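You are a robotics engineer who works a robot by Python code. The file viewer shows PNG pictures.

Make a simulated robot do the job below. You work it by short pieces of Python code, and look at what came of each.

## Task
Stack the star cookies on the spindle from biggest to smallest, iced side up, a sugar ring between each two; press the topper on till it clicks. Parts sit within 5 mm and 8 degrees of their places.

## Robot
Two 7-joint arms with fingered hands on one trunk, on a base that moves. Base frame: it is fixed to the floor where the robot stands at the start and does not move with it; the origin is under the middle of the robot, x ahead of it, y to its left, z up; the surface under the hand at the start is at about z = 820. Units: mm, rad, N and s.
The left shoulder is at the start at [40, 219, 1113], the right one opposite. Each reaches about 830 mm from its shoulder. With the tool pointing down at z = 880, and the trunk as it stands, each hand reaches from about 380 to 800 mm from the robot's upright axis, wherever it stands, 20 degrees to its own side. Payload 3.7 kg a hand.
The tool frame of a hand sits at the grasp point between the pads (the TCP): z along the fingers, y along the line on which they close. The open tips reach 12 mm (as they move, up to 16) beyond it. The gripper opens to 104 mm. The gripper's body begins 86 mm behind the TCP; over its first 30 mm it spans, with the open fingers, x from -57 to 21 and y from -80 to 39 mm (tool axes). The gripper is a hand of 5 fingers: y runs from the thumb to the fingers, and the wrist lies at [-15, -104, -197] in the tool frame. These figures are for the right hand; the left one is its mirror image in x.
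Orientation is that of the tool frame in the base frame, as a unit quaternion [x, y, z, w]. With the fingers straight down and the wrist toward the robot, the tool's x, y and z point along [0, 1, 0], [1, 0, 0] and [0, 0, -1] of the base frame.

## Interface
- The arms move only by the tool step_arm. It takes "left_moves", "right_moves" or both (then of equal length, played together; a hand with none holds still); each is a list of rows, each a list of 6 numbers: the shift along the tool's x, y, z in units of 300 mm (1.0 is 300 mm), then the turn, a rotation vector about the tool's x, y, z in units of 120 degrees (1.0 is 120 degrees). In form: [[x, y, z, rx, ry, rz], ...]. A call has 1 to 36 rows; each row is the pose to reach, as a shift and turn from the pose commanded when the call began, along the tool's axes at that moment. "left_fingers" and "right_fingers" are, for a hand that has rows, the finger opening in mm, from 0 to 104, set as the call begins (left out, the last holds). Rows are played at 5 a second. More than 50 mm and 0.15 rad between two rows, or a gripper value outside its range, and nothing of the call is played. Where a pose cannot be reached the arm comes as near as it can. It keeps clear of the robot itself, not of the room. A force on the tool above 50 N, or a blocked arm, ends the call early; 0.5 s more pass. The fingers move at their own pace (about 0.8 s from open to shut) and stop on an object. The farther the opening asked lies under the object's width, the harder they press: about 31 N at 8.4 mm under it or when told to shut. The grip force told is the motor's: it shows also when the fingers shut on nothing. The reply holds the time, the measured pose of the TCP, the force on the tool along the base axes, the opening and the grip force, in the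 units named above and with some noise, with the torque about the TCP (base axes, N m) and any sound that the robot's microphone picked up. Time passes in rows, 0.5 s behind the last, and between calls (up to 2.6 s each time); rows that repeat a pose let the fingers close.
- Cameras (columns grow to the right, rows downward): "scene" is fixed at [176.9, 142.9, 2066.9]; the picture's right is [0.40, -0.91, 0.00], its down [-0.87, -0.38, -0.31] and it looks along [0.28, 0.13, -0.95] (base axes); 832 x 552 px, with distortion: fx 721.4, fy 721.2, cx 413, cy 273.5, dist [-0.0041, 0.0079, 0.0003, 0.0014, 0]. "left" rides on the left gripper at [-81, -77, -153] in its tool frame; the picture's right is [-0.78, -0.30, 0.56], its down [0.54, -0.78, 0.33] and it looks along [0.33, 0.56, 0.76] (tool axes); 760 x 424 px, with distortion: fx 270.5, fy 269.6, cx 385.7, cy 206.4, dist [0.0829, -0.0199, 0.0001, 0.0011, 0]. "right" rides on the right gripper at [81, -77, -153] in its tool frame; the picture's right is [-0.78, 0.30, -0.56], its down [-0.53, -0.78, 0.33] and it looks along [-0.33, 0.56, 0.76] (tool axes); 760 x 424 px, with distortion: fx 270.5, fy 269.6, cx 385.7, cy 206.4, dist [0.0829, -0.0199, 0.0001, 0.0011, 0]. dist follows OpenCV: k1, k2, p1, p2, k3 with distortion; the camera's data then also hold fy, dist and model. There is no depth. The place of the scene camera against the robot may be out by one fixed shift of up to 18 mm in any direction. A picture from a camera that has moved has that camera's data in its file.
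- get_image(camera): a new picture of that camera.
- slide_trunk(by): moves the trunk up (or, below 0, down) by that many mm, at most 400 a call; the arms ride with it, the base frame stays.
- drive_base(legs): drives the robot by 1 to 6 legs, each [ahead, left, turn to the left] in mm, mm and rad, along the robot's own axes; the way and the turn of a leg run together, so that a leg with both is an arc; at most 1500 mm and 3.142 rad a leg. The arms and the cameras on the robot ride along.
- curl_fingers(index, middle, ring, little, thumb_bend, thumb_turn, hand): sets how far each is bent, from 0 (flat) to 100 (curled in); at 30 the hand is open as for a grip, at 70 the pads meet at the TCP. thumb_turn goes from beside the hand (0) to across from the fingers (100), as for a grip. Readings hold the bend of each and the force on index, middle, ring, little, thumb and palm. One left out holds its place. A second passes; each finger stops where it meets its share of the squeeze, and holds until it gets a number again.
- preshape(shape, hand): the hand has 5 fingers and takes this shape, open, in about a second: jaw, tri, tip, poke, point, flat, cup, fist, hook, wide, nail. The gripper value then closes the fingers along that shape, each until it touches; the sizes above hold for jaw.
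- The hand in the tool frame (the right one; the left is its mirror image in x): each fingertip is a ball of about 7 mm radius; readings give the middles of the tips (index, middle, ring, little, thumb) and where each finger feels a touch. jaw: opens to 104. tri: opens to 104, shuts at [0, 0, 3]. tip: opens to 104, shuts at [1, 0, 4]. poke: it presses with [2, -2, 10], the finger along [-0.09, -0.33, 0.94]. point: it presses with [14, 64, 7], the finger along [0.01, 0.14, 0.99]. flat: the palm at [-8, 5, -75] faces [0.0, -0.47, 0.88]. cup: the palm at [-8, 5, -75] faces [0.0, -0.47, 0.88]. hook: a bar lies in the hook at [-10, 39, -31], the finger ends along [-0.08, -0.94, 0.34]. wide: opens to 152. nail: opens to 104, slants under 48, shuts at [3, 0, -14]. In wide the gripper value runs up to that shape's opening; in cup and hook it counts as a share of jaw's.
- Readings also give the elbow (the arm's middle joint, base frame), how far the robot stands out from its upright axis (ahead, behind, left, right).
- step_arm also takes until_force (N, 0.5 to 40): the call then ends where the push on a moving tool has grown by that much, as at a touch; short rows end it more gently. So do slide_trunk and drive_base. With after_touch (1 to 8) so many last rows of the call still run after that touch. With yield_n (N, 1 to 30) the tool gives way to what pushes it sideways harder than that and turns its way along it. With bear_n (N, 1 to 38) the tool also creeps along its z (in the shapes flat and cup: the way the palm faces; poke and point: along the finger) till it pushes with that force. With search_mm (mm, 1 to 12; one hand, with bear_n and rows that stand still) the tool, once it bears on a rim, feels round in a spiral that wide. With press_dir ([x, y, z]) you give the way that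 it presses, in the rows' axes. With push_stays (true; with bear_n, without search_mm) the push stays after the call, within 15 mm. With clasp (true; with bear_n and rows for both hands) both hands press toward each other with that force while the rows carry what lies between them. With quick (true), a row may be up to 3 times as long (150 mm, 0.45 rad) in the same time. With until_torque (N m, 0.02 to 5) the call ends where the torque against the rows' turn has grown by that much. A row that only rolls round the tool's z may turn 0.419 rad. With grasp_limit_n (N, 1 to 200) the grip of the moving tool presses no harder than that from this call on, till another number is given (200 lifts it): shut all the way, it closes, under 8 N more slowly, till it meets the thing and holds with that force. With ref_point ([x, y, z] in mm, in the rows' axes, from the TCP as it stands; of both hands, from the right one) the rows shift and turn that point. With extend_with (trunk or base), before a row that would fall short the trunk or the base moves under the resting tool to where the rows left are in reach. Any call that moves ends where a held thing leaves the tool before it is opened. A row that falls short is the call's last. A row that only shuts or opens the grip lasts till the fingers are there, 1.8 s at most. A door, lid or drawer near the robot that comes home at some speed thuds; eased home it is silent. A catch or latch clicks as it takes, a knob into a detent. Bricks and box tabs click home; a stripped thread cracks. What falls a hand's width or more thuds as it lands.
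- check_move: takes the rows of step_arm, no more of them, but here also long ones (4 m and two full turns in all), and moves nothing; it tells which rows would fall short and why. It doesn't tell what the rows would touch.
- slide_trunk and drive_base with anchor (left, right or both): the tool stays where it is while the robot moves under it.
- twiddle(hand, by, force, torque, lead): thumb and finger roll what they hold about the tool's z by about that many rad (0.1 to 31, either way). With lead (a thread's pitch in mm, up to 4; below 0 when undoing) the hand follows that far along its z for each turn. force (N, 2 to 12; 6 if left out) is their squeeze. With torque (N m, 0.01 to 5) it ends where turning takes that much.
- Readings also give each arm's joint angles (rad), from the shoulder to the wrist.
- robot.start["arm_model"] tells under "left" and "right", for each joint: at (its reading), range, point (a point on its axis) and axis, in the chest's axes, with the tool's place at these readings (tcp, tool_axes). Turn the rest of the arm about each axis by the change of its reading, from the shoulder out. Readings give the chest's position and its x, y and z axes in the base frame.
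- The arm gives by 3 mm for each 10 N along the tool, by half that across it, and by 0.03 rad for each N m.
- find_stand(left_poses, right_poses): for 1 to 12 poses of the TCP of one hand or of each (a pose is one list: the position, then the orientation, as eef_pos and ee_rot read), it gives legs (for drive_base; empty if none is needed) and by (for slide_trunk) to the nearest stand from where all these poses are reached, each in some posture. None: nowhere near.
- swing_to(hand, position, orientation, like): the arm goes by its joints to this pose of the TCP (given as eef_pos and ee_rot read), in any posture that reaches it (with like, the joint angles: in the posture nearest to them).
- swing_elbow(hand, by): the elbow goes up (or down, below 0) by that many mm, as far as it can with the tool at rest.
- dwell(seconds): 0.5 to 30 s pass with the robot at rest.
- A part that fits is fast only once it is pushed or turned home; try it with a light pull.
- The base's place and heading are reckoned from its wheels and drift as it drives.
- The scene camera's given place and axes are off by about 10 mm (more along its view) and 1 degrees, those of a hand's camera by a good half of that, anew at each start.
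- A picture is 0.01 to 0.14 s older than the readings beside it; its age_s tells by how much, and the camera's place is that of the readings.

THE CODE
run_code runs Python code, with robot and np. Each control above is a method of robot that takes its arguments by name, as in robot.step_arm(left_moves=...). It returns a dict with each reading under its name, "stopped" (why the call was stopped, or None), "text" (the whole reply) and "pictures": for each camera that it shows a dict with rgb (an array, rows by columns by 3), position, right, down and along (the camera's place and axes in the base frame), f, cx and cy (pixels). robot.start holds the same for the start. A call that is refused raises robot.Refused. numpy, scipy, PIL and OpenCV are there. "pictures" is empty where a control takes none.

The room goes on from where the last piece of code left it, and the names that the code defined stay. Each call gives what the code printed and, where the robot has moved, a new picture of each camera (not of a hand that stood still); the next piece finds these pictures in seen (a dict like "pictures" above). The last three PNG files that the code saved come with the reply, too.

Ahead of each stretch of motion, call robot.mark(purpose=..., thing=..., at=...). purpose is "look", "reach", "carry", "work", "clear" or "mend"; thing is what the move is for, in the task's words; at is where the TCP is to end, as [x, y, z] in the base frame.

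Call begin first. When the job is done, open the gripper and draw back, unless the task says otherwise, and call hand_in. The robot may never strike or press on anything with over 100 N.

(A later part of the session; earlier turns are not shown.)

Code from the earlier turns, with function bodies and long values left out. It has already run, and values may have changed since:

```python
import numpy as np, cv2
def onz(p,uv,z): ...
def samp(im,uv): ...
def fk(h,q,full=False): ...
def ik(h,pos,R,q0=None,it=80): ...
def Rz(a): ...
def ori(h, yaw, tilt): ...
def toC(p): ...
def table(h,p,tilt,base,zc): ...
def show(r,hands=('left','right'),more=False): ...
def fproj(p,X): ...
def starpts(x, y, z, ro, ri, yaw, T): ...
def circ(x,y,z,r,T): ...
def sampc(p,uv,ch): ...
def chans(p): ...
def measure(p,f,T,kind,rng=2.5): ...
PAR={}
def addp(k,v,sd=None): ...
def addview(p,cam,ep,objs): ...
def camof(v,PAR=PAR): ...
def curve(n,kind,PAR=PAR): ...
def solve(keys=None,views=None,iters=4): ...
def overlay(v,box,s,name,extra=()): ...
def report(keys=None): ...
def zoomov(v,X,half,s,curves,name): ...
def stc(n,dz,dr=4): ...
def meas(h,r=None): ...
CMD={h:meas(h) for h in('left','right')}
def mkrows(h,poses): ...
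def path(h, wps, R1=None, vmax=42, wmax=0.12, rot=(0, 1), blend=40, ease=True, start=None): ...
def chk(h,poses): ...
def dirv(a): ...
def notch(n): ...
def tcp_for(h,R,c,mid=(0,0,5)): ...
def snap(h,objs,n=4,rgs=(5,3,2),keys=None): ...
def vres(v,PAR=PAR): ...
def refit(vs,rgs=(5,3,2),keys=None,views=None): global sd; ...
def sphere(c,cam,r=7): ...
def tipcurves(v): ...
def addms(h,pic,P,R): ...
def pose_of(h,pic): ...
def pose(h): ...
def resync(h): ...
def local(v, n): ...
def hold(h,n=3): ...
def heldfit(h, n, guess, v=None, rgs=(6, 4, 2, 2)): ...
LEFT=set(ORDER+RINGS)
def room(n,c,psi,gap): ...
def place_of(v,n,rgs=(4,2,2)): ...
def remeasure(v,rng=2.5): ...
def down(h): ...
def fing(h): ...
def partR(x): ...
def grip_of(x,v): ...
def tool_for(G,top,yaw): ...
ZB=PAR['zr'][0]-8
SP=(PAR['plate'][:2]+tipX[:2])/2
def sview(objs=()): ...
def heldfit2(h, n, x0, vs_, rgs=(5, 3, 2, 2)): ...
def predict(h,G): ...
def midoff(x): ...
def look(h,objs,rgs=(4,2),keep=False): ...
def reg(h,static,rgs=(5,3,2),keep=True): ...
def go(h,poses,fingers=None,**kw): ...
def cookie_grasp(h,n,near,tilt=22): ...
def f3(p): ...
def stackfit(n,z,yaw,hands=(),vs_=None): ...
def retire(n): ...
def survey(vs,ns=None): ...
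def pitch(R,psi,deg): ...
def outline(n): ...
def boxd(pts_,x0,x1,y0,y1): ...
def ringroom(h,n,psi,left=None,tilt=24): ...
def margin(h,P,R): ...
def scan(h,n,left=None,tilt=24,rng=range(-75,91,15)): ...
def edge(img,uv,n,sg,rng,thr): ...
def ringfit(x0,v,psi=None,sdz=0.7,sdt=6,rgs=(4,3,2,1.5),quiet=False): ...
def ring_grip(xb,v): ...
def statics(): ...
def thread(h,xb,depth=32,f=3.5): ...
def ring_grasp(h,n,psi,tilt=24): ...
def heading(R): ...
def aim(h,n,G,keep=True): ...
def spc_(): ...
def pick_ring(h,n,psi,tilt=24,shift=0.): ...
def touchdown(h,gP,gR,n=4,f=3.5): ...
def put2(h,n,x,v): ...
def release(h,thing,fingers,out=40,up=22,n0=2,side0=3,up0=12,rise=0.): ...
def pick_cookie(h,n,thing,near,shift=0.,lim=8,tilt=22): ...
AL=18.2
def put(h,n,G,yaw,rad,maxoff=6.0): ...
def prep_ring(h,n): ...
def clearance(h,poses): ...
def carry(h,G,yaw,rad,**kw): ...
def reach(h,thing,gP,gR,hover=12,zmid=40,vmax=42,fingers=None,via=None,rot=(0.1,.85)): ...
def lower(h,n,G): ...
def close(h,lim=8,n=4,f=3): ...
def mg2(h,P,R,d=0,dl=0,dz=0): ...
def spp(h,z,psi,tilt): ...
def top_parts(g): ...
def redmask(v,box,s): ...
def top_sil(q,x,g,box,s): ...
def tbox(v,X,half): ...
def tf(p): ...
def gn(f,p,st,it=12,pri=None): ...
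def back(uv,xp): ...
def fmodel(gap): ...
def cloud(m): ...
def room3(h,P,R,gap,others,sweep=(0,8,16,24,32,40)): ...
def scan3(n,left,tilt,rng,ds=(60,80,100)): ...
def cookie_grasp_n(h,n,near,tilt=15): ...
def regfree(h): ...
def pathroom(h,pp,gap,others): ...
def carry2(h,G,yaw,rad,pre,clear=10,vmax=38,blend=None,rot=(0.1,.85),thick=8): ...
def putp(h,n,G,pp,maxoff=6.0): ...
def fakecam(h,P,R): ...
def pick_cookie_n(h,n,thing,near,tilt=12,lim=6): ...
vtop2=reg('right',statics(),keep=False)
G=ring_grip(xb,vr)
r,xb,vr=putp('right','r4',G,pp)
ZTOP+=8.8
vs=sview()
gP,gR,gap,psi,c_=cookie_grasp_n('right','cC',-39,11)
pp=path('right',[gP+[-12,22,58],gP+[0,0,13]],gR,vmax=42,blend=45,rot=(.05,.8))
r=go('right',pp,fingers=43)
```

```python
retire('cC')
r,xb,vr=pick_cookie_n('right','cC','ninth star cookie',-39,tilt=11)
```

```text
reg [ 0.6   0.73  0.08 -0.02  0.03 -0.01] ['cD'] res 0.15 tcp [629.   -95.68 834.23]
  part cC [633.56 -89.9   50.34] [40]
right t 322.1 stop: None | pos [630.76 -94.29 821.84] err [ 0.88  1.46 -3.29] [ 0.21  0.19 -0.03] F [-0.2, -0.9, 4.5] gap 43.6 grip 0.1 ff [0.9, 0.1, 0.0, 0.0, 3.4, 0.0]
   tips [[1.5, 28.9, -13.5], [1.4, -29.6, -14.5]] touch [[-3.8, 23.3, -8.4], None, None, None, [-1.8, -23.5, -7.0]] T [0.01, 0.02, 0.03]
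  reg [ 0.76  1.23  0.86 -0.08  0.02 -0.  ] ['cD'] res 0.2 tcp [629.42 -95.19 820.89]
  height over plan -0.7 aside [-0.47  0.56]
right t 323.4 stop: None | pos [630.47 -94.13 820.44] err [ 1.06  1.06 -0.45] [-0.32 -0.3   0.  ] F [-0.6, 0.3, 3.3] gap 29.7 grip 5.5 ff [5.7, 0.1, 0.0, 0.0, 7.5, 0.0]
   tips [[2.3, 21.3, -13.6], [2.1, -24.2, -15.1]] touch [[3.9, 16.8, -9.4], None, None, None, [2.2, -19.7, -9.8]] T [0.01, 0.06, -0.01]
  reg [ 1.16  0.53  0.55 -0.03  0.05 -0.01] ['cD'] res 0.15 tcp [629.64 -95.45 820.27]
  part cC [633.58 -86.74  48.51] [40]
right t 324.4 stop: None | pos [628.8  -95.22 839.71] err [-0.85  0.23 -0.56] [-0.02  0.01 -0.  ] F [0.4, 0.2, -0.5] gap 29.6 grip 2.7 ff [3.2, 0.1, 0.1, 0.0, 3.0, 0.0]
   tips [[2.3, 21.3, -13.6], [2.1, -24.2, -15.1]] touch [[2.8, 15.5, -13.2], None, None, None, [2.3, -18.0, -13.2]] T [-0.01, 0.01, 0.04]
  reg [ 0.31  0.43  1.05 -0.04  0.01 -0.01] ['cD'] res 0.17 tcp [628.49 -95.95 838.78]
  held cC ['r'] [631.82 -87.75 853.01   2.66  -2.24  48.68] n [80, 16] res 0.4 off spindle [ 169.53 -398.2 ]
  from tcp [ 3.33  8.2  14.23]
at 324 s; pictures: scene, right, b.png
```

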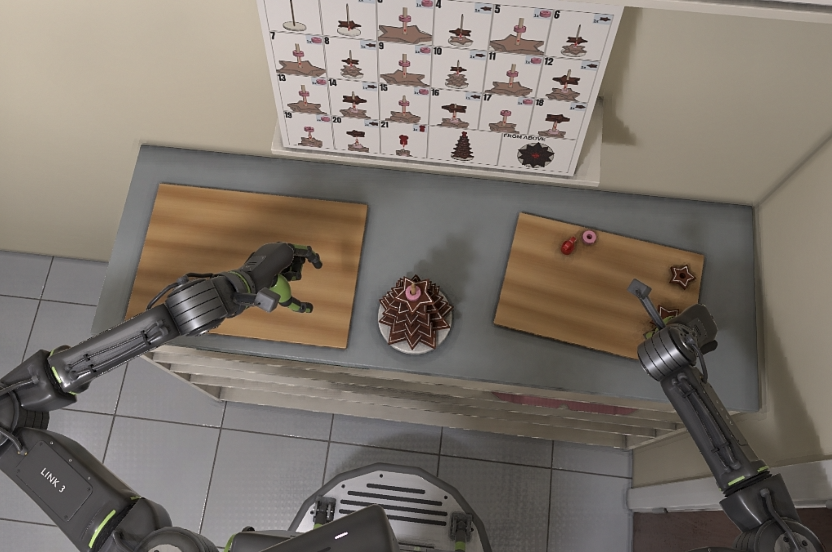

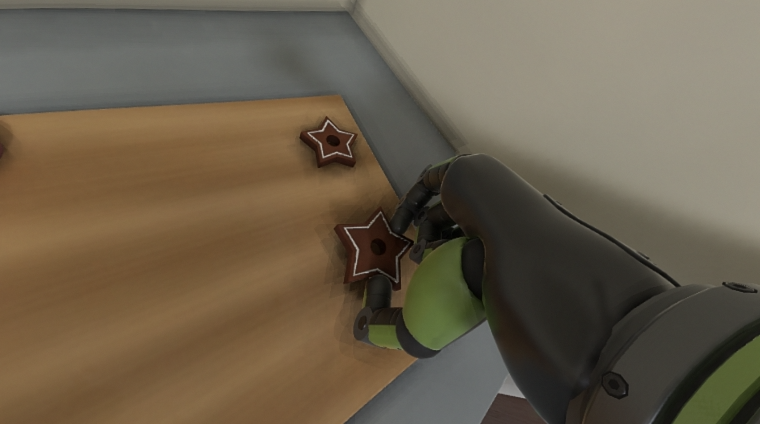

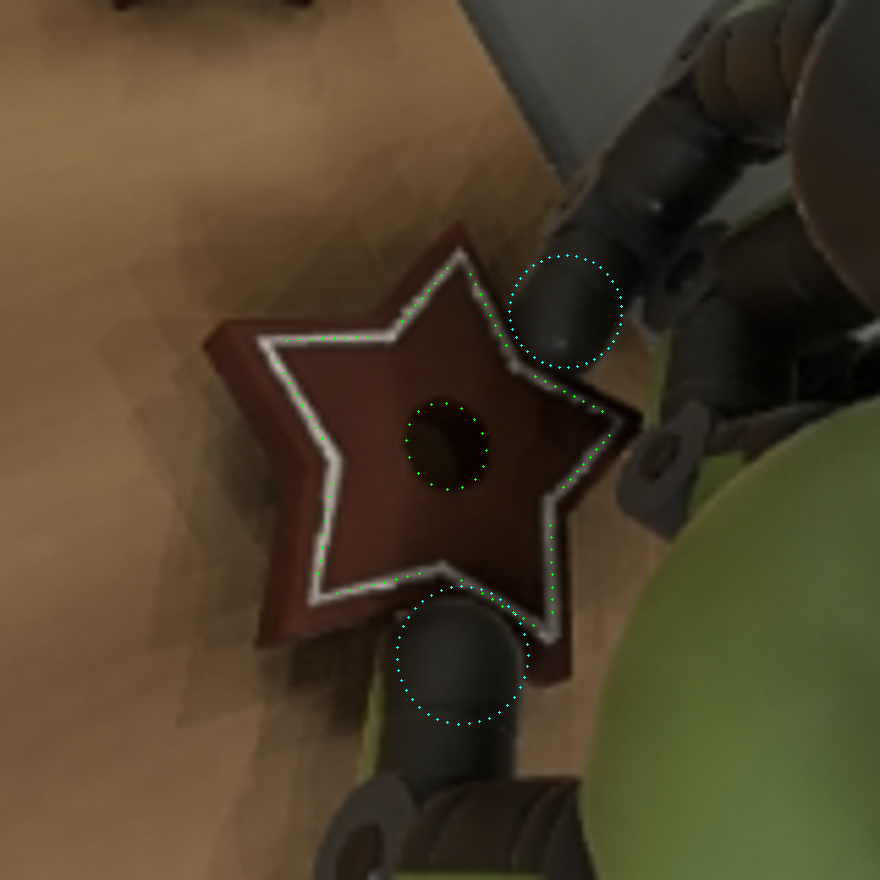

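```python
LEFT.discard('cC'); G=grip_of(xb,vr)
pp=carry2('right',G,AL+72.5,29,[40*dirv(113)+[0,0,48]])
r,xb,vr=putp('right','cC',G,pp)
```

```text
carry rows 17 least clearance 10.3 heading 2.3 tilt 7.4
  clear {'shelf': 84, 'wall': 208, 'side': 96, 'spindle': 130}
  room on the way (53.8, 'cD/i')
right t 329.0 stop: None | pos [ 465.77  302.49 1022.4 ] err [0.43 1.21 0.09] [ 0.3  -0.11 -0.01] F [-0.3, -0.7, -1.1] gap 29.3 grip 4.9 ff [4.9, 0.0, 0.1, 0.0, 4.8, 0.1]
   tips [[2.3, 21.3, -13.6], [2.1, -24.2, -15.1]] touch [[3.0, 15.3, -12.5], None, None, None, [3.0, -18.2, -13.4]] T [0.01, 0.0, 0.02]
  reg [ 0.91 -0.25  0.57  0.04  0.09 -0.02] ['plate'] res 0.09 tcp [ 466.78  301.55 1022.62]
  held cC ['r'] [ 464.31  311.22 1036.45    0.92    0.15   89.91] n [80, 12] res 0.26 off spindle [2.01 0.77]
  held cC ['r', 's'] [ 464.44  311.14 1036.19    0.81    0.04   89.89] n [80, 12, 16, 0] res 0.28 off spindle [2.14 0.69]
  correct [-2.14 -0.74]
right t 331.2 stop: None | pos [463.66 301.42 986.06] err [-0.99  0.61 -0.57] [-0.05  0.12  0.12] F [0.4, 0.6, -0.2] gap 29.3 grip 5.5 ff [4.8, 0.0, 0.0, 0.0, 5.2, 0.0]
   tips [[2.3, 21.3, -13.6], [2.1, -24.2, -15.1]] touch [[3.0, 16.4, -12.0], None, None, None, [2.6, -18.3, -12.1]] T [-0.03, -0.01, 0.0]
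  reg [ 0.62 -0.92  0.69  0.09  0.06  0.  ] ['plate'] res 0.1 tcp [465.25 301.21 986.32]
  held cC ['r', 's'] [462.98 310.75 999.77   0.9   -0.06  90.06] n [80, 9, 16, 0] res 0.32 off spindle [0.68 0.3 ]
right t 331.8 stop: None | pos [464.5  300.92 973.04] err [-0.34 -0.07 -0.21] [0.03 0.03 0.03] F [0.5, 0.4, 0.2] gap 29.3 grip 4.8 ff [5.0, 0.0, 0.0, 0.0, 4.9, 0.0]
   tips [[2.3, 21.3, -13.6], [2.1, -24.2, -15.1]] touch [[3.2, 15.9, -11.5], None, None, None, [2.9, -17.9, -12.5]] T [0.01, 0.05, 0.01]
  reg [ 0.23 -0.36  0.19  0.03  0.02  0.  ] ['plate'] res 0.1 tcp [465.06 300.87 973.19]
  held cC ['r', 's'] [462.69 310.46 986.82   1.12  -0.08  90.14] n [76, 10, 16, 0] res 0.33 off spindle [0.4  0.01]
  above seat 2.1
at 332 s; pictures: scene, right, b.png, a.png
```

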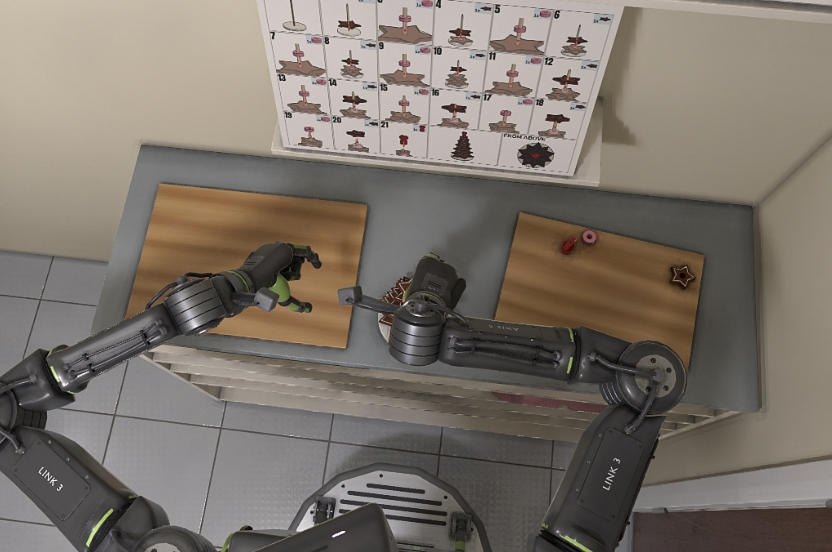

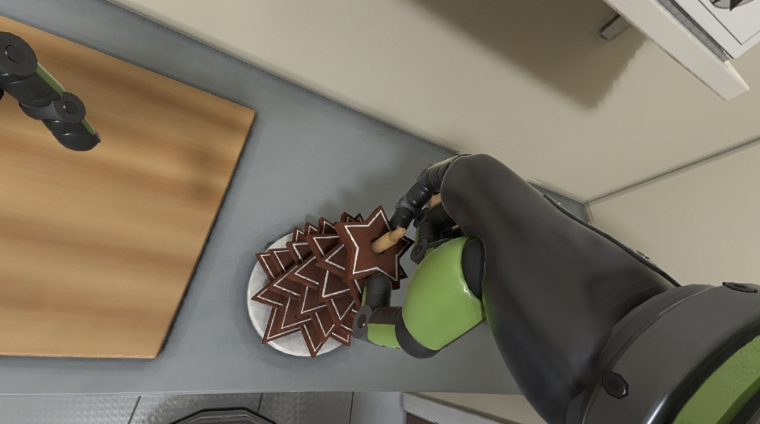

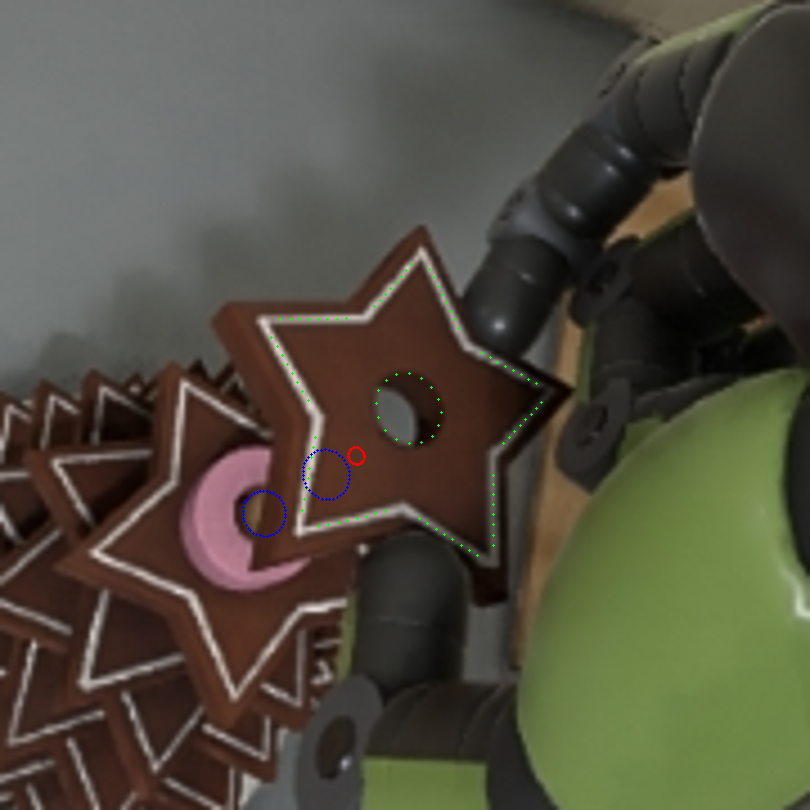

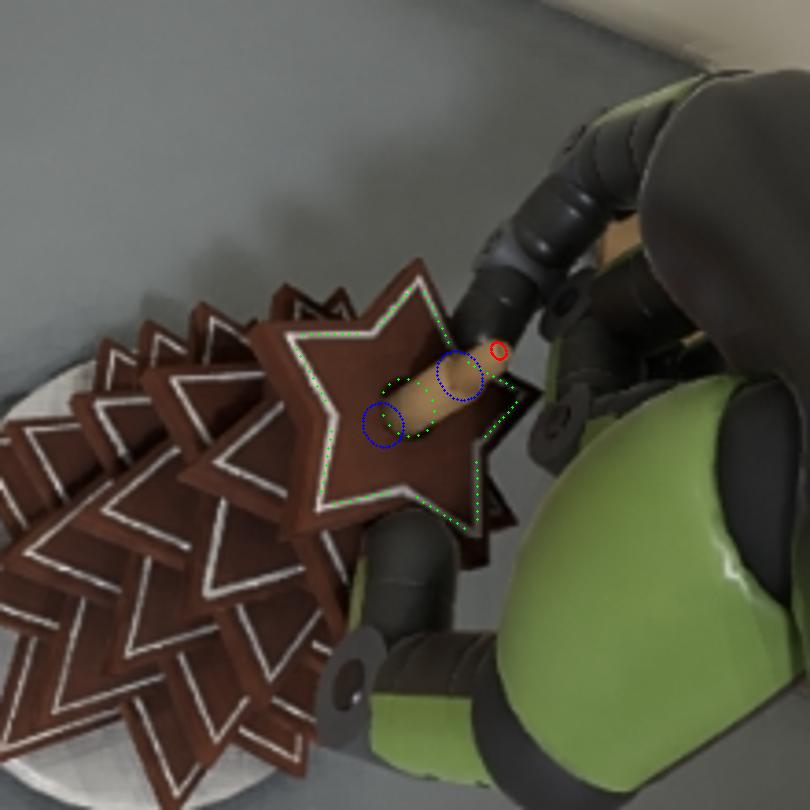

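```python
r=release('right','ninth star cookie',42,up0=17,up=26); ZTOP+=8.8
vs=sview(); vl=reg('left',statics(),keep=False); vr_=reg('right',statics(),keep=False); x=stackfit('cC',ZTOP,90.2,vs_=[vs,vl,vr_]); survey(vs)
q=camof(vtop2); E=[onz(q,uv,ZB)[:2] for uv in[(88,260),(500,154)]]; u=(E[1]-E[0])/np.linalg.norm(E[1]-E[0]); nrm=np.array([-u[1],u[0]]); print(E,np.degrees(np.arctan2(nrm[1],nrm[0])),'r3 inside',(E[0]-PAR['r3'][:2])@nrm,'cD inside',(E[0]-PAR['cD'][:2])@nrm)
for psi in (10,20,30,40,50):
    gP,gR=ring_grasp('right','r3',psi,12); it=(gP+gR@[2.4,24.8,-13.6])[:2]
    print(psi,'index inside',((E[0]-it)@nrm).round(1),room3('right',gP,gR,36,['top','cD']),mg2('right',gP,gR),end=''); clearance('right',[(gP,gR),(gP+[0,0,20],gR)])
```

```text
right t 333.9 stop: None | pos [ 466.46  262.42 1000.7 ] err [-0.28  1.51  1.51] [0.06 0.09 0.01] F [0.2, 0.9, -0.7] gap 42.2 grip 0.0 ff [0.0, 0.1, 0.0, 0.0, 0.0, 0.0]
  reg [-0.2  -0.38  0.19  0.03 -0.02 -0.01] ['plate'] res 0.22 tcp [411.37 465.52 964.83]
  reg [ 0.09 -0.09  0.13  0.01  0.01  0.  ] ['plate'] res 0.13 tcp [ 466.66  262.34 1000.69]
  held cC ['s', 'l', 'r'] [462.5  310.04 986.62   0.51   0.5   89.73] n [79, 4, 67, 9, 76, 9] res 0.81 off spindle [ 0.21 -0.41]
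  survey cD:0.0(40) r3:0.2(24)
[array([724.8 , 215.86]), array([ 781.45, -102.91])] 10.077263779883586 r3 inside 18.86828769506905 cD inside 51.866245769957004
10 index inside -7.4 (16.9, 'top/t') (np.float64(1.13), np.float64(1.16), [330.0, -263.0, 1045.0])  clear {'shelf': 46, 'wall': 31, 'side': 194, 'spindle': 228}
20 index inside -7.0 (21.6, 'top/t') (np.float64(1.04), np.float64(1.07), [333.0, -259.0, 1044.0])  clear {'shelf': 50, 'wall': 30, 'side': 176, 'spindle': 236}
30 index inside -5.8 (25.6, 'top/t') (np.float64(0.92), np.float64(0.95), [340.0, -249.0, 1039.0])  clear {'shelf': 53, 'wall': 30, 'side': 159, 'spindle': 247}
40 index inside -3.9 (29.4, 'top/t') (np.float64(0.75), np.float64(0.79), [353.0, -232.0, 1035.0])  clear {'shelf': 57, 'wall': 31, 'side': 145, 'spindle': 260}
50 index inside -1.3 (32.5, 'top/i') (np.float64(0.52), np.float64(0.55), [372.0, -205.0, 1039.0])  clear {'shelf': 61, 'wall': 29, 'side': 133, 'spindle': 274}
at 334 s; pictures: scene, right
```

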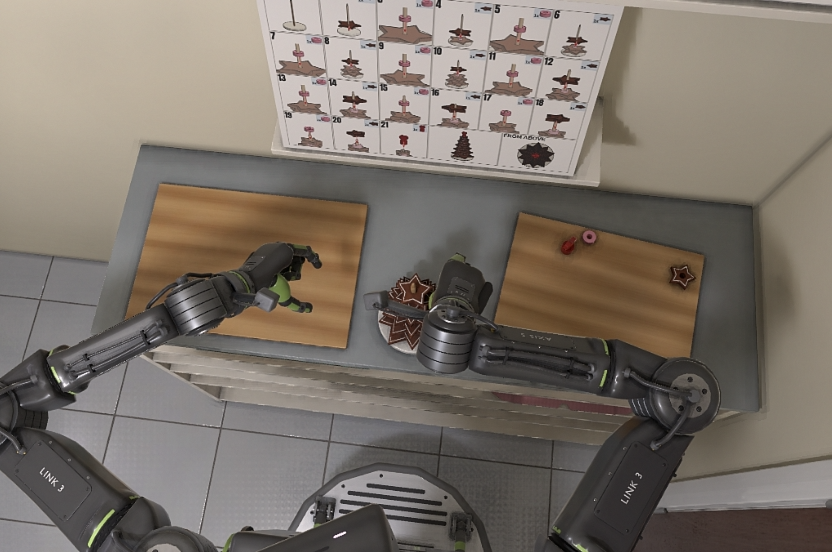

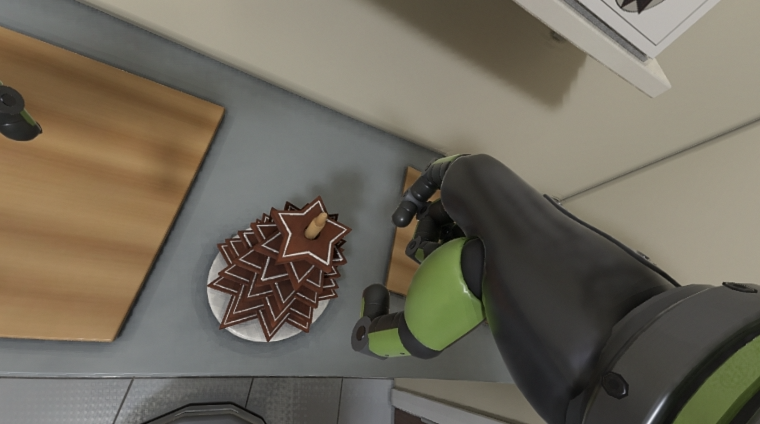

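```python
ZTOP=986.0
gP,gR=ring_grasp('right','r3',48,12); gP=gP-2*dirv(48)
pp=path('right',[gP+[-50,2,85],gP+[-10,-3,42],gP+[0,0,13]],gR,vmax=42,blend=[45,20],rot=(.05,.8))
assert clearance('right',pp)>12 and pathroom('right',pp,42,LEFT)>4
robot.mark(purpose='reach',thing='sugar ring',at=f3(gP))
r=go('right',pp,fingers=35); print(toC(r['right_elbow']),r['right_joint angles']); print(prep_ring('right','r3'))
```

```text
clear {'shelf': 32, 'wall': 32, 'side': 134, 'spindle': 105}
  room on the way (13.2, 'r3/i')
right t 337.2 stop: None | pos [725.41  82.13 836.21] err [-2.67 -3.31  1.56] [-0.1  -0.16 -0.38] F [0.5, 0.3, -0.6] gap 35.5 grip 0.1 ff [0.1, 0.0, 0.0, 0.1, 0.1, 0.1]
[ 358.27 -233.52 1053.  ] [1.293, 0.684, -1.251, 0.719, 1.848, -1.047, -0.595]
  reg [0. 0. 0. 0. 0. 0.] [] res None tcp [725.41  82.13 836.21]
  ring [728.67  84.95 835.28  -0.63   1.57] [10, 8, 14, 14, 27] res 0.25 off spindle [ 266.37 -225.5 ]
True
at 337 s; pictures: scene, right
```

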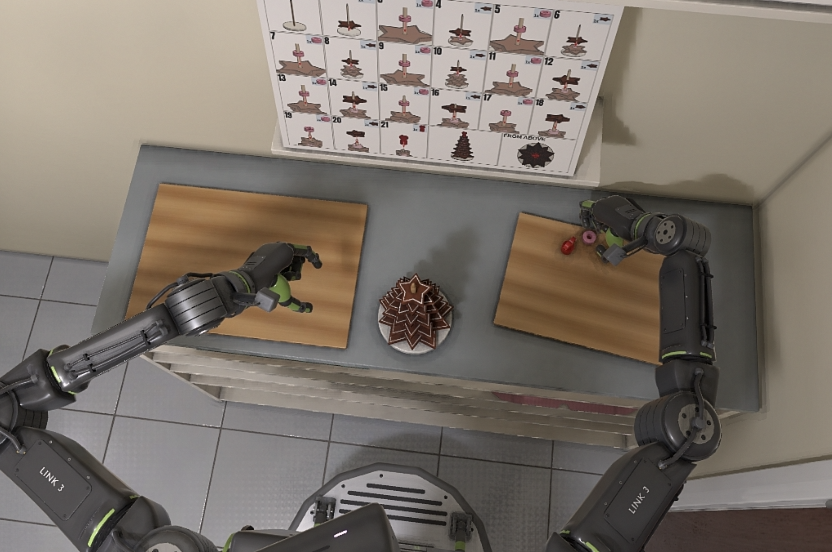

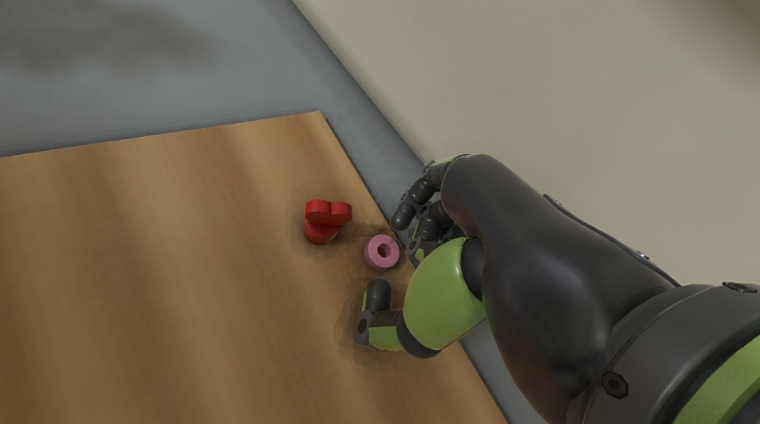

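```python
vtop3=look('right',['r3'])
r,xb,vr=pick_ring('right','r3',48,tilt=12,shift=-1.5)
```

```text
right t 338.6 stop: None | pos [728.49  85.46 822.03] err [ 0.22  0.15 -3.12] [-0.2  -0.01  0.23] F [-0.2, -0.7, 4.0] gap 35.7 grip 0.2 ff [1.3, 0.1, 0.0, 0.0, 2.6, 0.0]
   tips [[2.6, 24.5, -13.5], [1.8, -26.1, -15.1]] touch [[-2.9, 20.0, -8.3], None, None, None, [-1.9, -27.7, -8.5]] T [-0.03, 0.01, 0.01]
  reg [0. 0. 0. 0. 0. 0.] [] res None tcp [728.49  85.46 822.03]
  height over plan 0.4
  ring [728.86  85.52 835.3   -0.57   1.98] [10, 8, 13, 13, 28] res 0.29 off spindle [ 266.57 -224.93]
  ring from mid [0.5  1.76 1.36]
right t 339.9 stop: None | pos [727.59  84.17 819.78] err [-0.91 -1.3  -2.25] [-0.08  0.01 -0.04] F [-0.7, -0.1, 3.1] gap 19.3 grip 5.2 ff [4.4, 0.0, 0.1, 0.0, 6.4, 0.0]
   tips [[2.8, 15.0, -14.8], [3.0, -18.2, -15.5]] touch [[1.6, 10.4, -12.6], None, None, None, [0.5, -15.3, -12.5]] T [-0.04, 0.03, -0.03]
  reg [0. 0. 0. 0. 0. 0.] [] res None tcp [727.59  84.17 819.78]
  ring [725.27  81.65 835.22  -0.43   1.98] [11, 9, 13, 14, 28] res 0.24 off spindle [ 262.97 -228.8 ]
right t 341.0 stop: None | pos [728.12  84.77 839.56] err [ 0.53  0.6  -0.22] [ 0.06  0.03 -0.05] F [-0.1, -0.6, -0.2] gap 18.0 grip 2.7 ff [3.1, 0.0, 0.0, 0.1, 3.1, 0.0]
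   tips [[3.7, 15.3, -12.6], [2.7, -19.0, -15.0]] touch [[2.3, 10.2, -13.1], None, None, None, [1.5, -11.8, -13.8]] T [0.0, 0.01, 0.01]
  reg [0. 0. 0. 0. 0. 0.] [] res None tcp [728.12  84.77 839.56]
  ring [726.32  82.37 854.25  -1.49   2.05] [11, 8, 13, 14, 28] res 0.24 off spindle [ 264.02 -228.08]
at 341 s; pictures: scene, right, a.png
```

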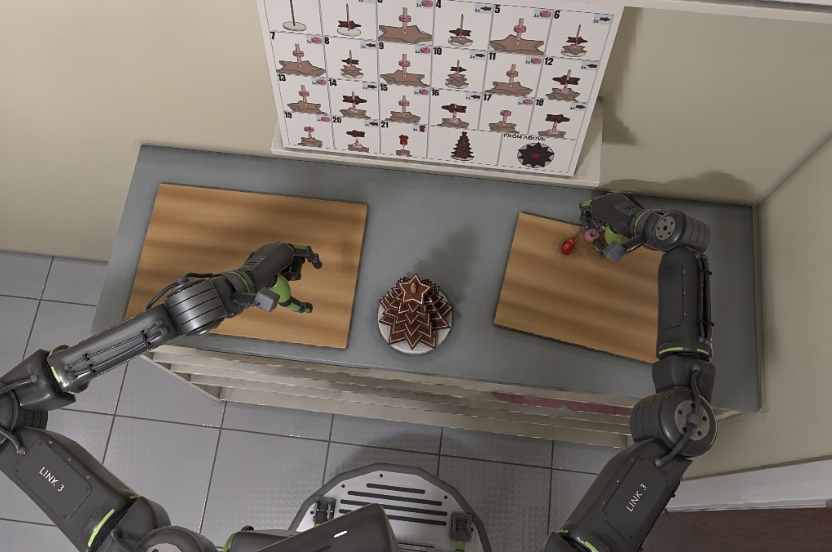

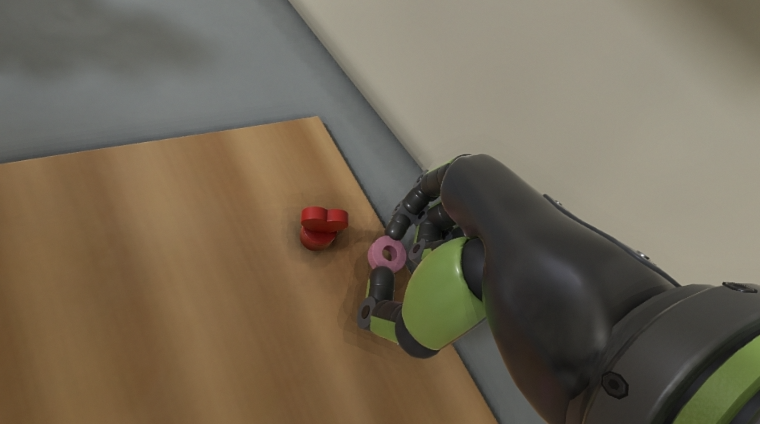

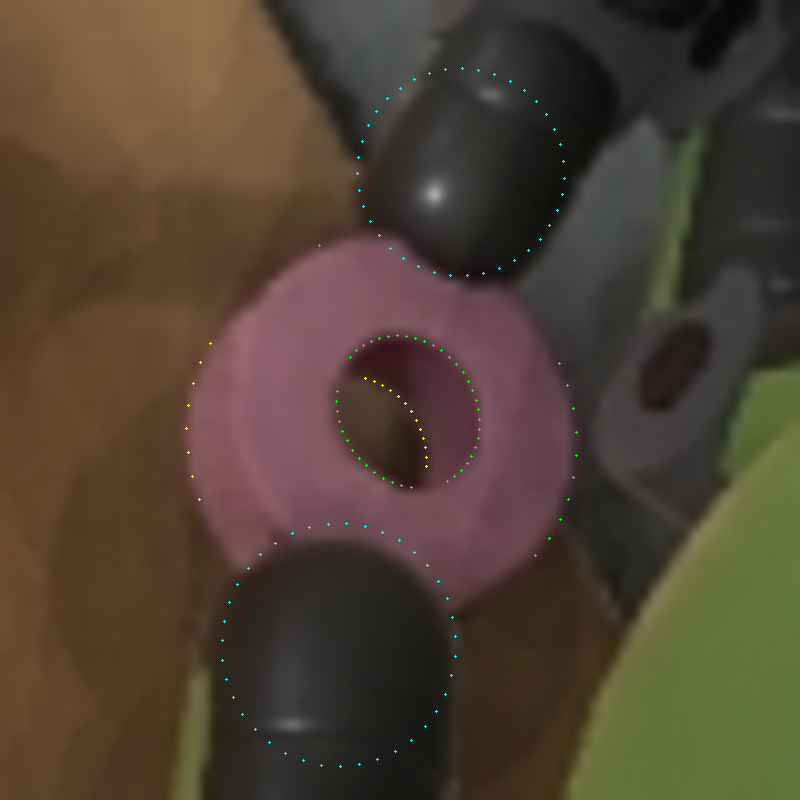

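```python
LEFT.discard('r3'); retire('r3')
G=ring_grip(xb,vr)
pp=carry2('right',G,20-heading(CMD['right'][1]),14,[42*dirv(200)+[0,0,42]],rot=(.15,.85))
r,xb,vr=putp('right','r3',G,pp)
```

```text
carry rows 15 least clearance 10.3 heading 20.0 tilt 11.9
  clear {'shelf': 28, 'wall': 36, 'side': 134, 'spindle': 128}
  room on the way (18.9, 'top/i')
right t 344.8 stop: None | pos [ 465.78  312.96 1020.58] err [ 0.76  1.24 -0.74] [ 0.2   0.21 -0.05] F [-0.1, -1.0, 1.2] gap 18.1 grip 3.0 ff [3.0, 0.0, 0.1, 0.0, 3.0, 0.0]
   tips [[3.7, 15.3, -12.6], [2.7, -19.0, -15.0]] touch [[3.1, 9.9, -12.6], None, None, None, [0.9, -12.3, -13.8]] T [0.02, -0.01, -0.02]
  reg [ 0.63 -0.37  0.33  0.04  0.06 -0.01] ['plate'] res 0.11 tcp [ 466.76  312.72 1020.83]
  ring [ 464.06  311.55 1035.21   -0.12    2.34] [10, 8, 14, 14, 28] res 0.3 off spindle [1.76 1.09]
  correct [-1.6  -1.09]
right t 346.9 stop: None | pos [462.83 311.14 990.42] err [-2.33 -0.49  1.59] [0.07 0.04 0.15] F [0.0, 1.2, -0.6] gap 18.1 grip 2.0 ff [3.1, 0.1, 0.0, 0.0, 2.9, 0.0]
   tips [[3.7, 15.3, -12.6], [2.7, -19.0, -15.0]] touch [[2.4, 9.9, -13.0], None, None, None, [1.1, -12.0, -13.7]] T [0.01, -0.03, -0.01]
  reg [ 1.31 -0.58  0.95  0.07  0.12 -0.03] ['plate'] res 0.2 tcp [464.85 310.5  990.61]
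  ring [ 462.21  309.48 1004.82   -2.33    4.41] [11, 7, 0, 13, 22] res 0.32 off spindle [-0.09 -0.97]
right t 347.4 stop: None | pos [465.35 311.43 980.92] err [ 0.25  0.25 -0.88] [ 0.    0.01 -0.12] F [0.4, -0.5, 0.7] gap 18.1 grip 2.4 ff [3.9, 0.0, 0.0, 0.1, 3.3, 0.0]
   tips [[3.7, 15.3, -12.6], [2.7, -19.0, -15.0]] touch [[2.5, 11.0, -11.5], None, None, None, [1.6, -13.1, -13.5]] T [0.04, -0.01, 0.0]
  reg [ 0.5   0.13  0.07 -0.01  0.04 -0.02] ['plate'] res 0.05 tcp [465.66 310.85 981.04]
  ring [462.93 309.81 995.53  -1.39   1.69] [11, 8, 1, 14, 15] res 0.45 off spindle [ 0.64 -0.64]
  above seat 1.5
at 347 s; pictures: scene, right, b.png, a.png
```

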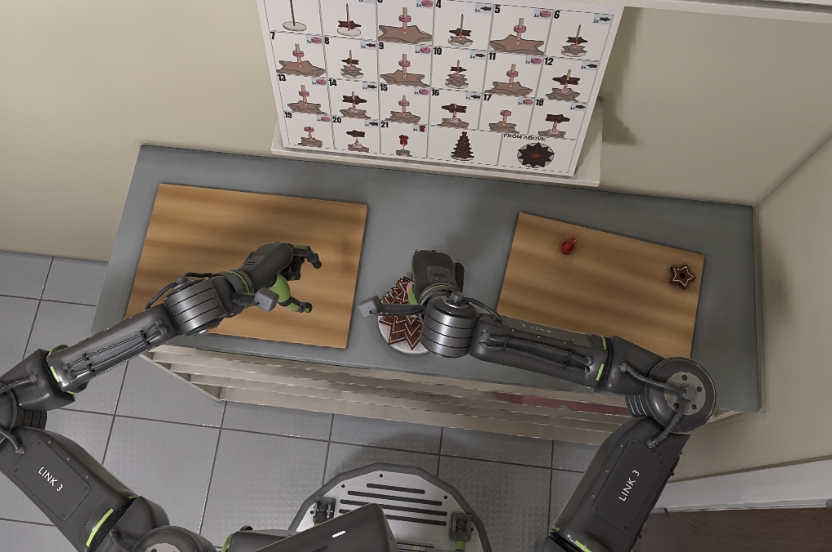

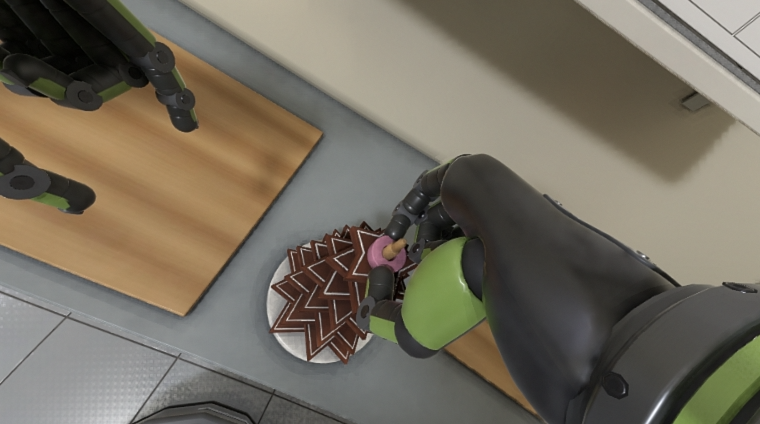

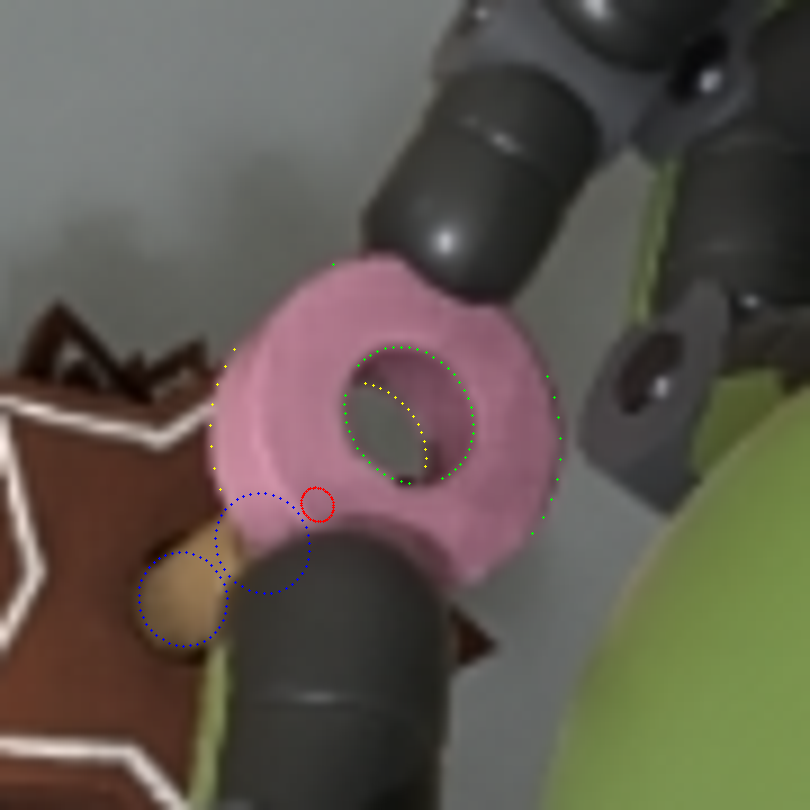

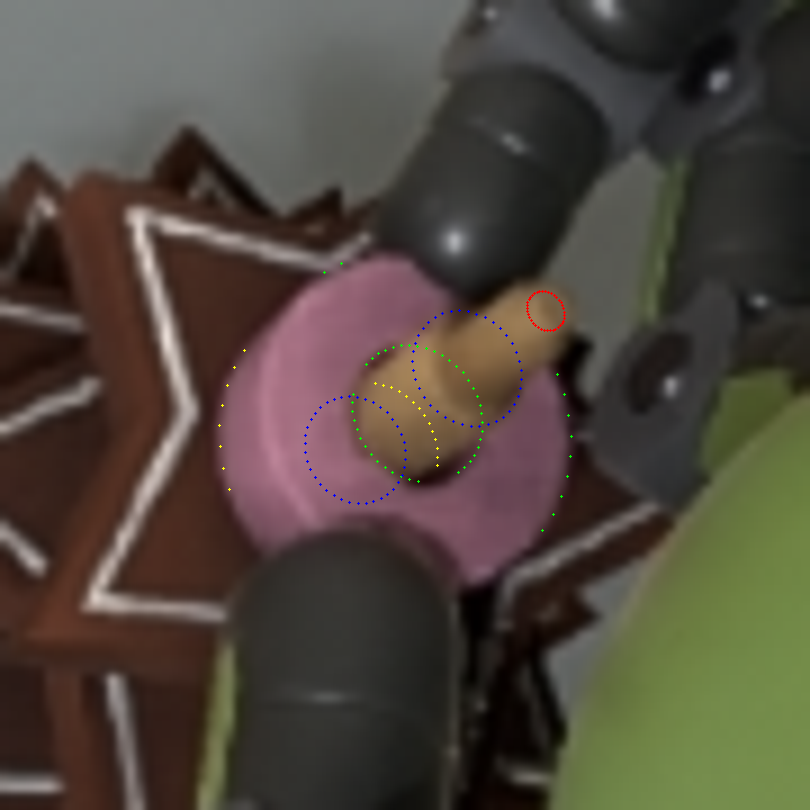

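```python
r=release('right','sugar ring',36,rise=0.); ZTOP+=8.8
vs=sview(); survey(vs)
gP,gR,gap,psi,c_=cookie_grasp_n('right','cD',-21,11)
pp=path('right',[gP+[-20,20,58],gP+[0,0,13]],gR,vmax=42,blend=45,rot=(.05,.8))
assert clearance('right',pp)>12 and pathroom('right',pp,37,LEFT)>4
robot.mark(purpose='reach',thing='smallest star cookie',at=f3(gP))
r=go('right',pp); fing('right'); print(toC(r['right_elbow']),gap)
```

```text
right t 349.5 stop: None | pos [ 478.95  273.74 1003.  ] err [-0.37  0.48 -0.04] [0.03 0.17 0.1 ] F [0.2, 0.2, -0.9] gap 37.4 grip 0.1 ff [0.0, 0.1, 0.0, 0.0, 0.1, 0.0]
  survey cD:0.0(40)
  clear {'shelf': 58, 'wall': 104, 'side': 55, 'spindle': 119}
  room on the way (10.2, 'cD/i')
right t 353.6 stop: None | pos [724.18 -96.78 834.87] err [-0.92 -1.42  0.24] [ 0.17  0.06 -0.26] F [-0.1, 0.2, 0.4] gap 37.4 grip 0.1 ff [0.1, 0.1, 0.0, 0.0, 0.0, 0.0]
   tips [[1.6, 26.3, -14.1], [0.9, -25.9, -14.1]] touch None T [0.01, 0.0, 0.01]
[ 258.35 -322.62 1079.6 ] 27.383047866158172
at 354 s; pictures: scene, right
```

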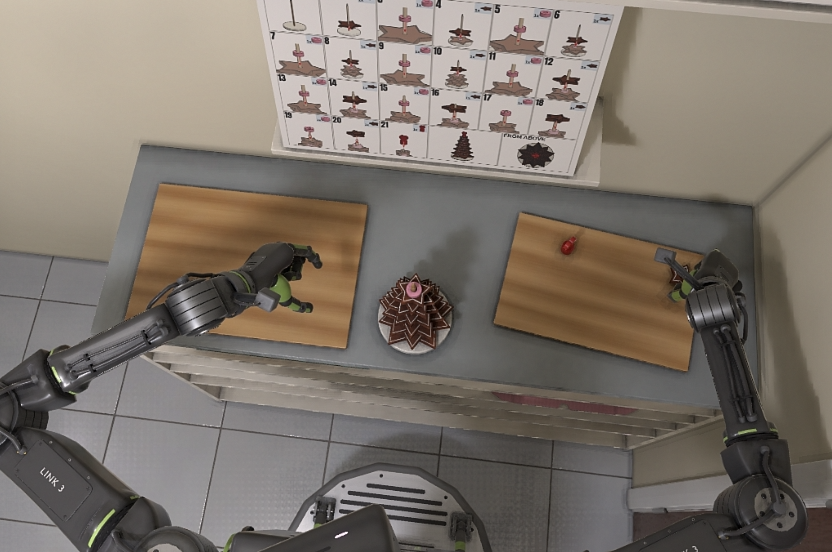

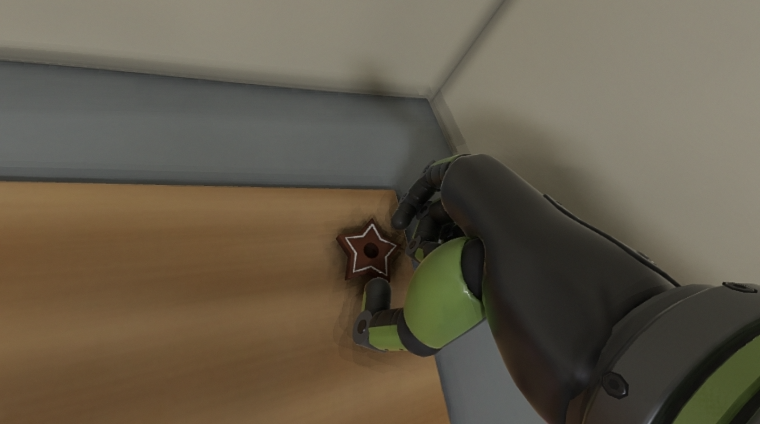

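```python
vl9=reg('left',statics(),keep=False)
zoomov(vl9,np.r_[SP,1000],75,6,spc_(),'c.png')
retire('cD')
r,xb,vr=pick_cookie_n('right','cD','smallest star cookie',-21,tilt=11)
```

```text
reg [ 0.41  0.16 -0.22 -0.04  0.05  0.05] ['cD', 'plate'] res 0.26 tcp [412.18 464.16 964.  ]
  reg [0. 0. 0. 0. 0. 0.] [] res None tcp [724.18 -96.78 834.87]
  part cD [726.64 -88.56  69.14] [40]
right t 355.3 stop: None | pos [725.27 -94.57 820.62] err [-0.1  -0.14 -4.51] [-0.38 -0.08  0.16] F [-1.7, -0.7, 3.5] gap 37.0 grip 0.1 ff [0.4, 0.1, 0.1, 0.0, 3.0, 0.0]
   tips [[1.6, 24.5, -14.0], [1.2, -25.7, -15.4]] touch [None, None, None, None, [-2.6, -28.7, -7.7]] T [0.02, 0.05, 0.03]
  reg [0. 0. 0. 0. 0. 0.] [] res None tcp [725.27 -94.57 820.62]
  height over plan -1.0 aside [-0.1  -0.14]
right t 357.2 stop: None | pos [724.42 -93.84 819.84] err [-0.85  0.73 -0.78] [ 0.16 -0.04 -0.04] F [-1.5, 0.7, 3.7] gap 24.2 grip 6.1 ff [6.7, 0.1, 0.0, 0.0, 9.1, 0.0]
   tips [[2.0, 19.2, -13.4], [3.2, -20.2, -15.1]] touch [[3.7, 14.8, -11.1], None, None, None, [2.4, -17.6, -9.9]] T [-0.03, 0.04, 0.0]
  reg [0. 0. 0. 0. 0. 0.] [] res None tcp [724.42 -93.84 819.84]
  part cD [725.79 -85.11  66.37] [40]
right t 358.3 stop: None | pos [726.78 -93.73 838.59] err [ 2.35  0.12 -1.26] [-0.13 -0.07  0.11] F [0.5, 0.0, 0.5] gap 24.5 grip 3.2 ff [2.8, 0.0, 0.1, 0.0, 2.8, 0.1]
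   tips [[2.6, 17.7, -14.8], [2.0, -22.4, -15.1]] touch [[4.6, 12.8, -13.2], None, None, None, [3.6, -15.6, -13.9]] T [0.01, -0.02, 0.0]
  reg [0. 0. 0. 0. 0. 0.] [] res None tcp [726.78 -93.73 838.59]
  held cD ['r'] [726.89 -85.2  853.19   2.35  -1.89  68.73] n [79, 16] res 0.35 off spindle [ 264.59 -395.66]
  from tcp [ 0.12  8.52 14.6 ]
at 358 s; pictures: scene, right, c.png, b.png
```

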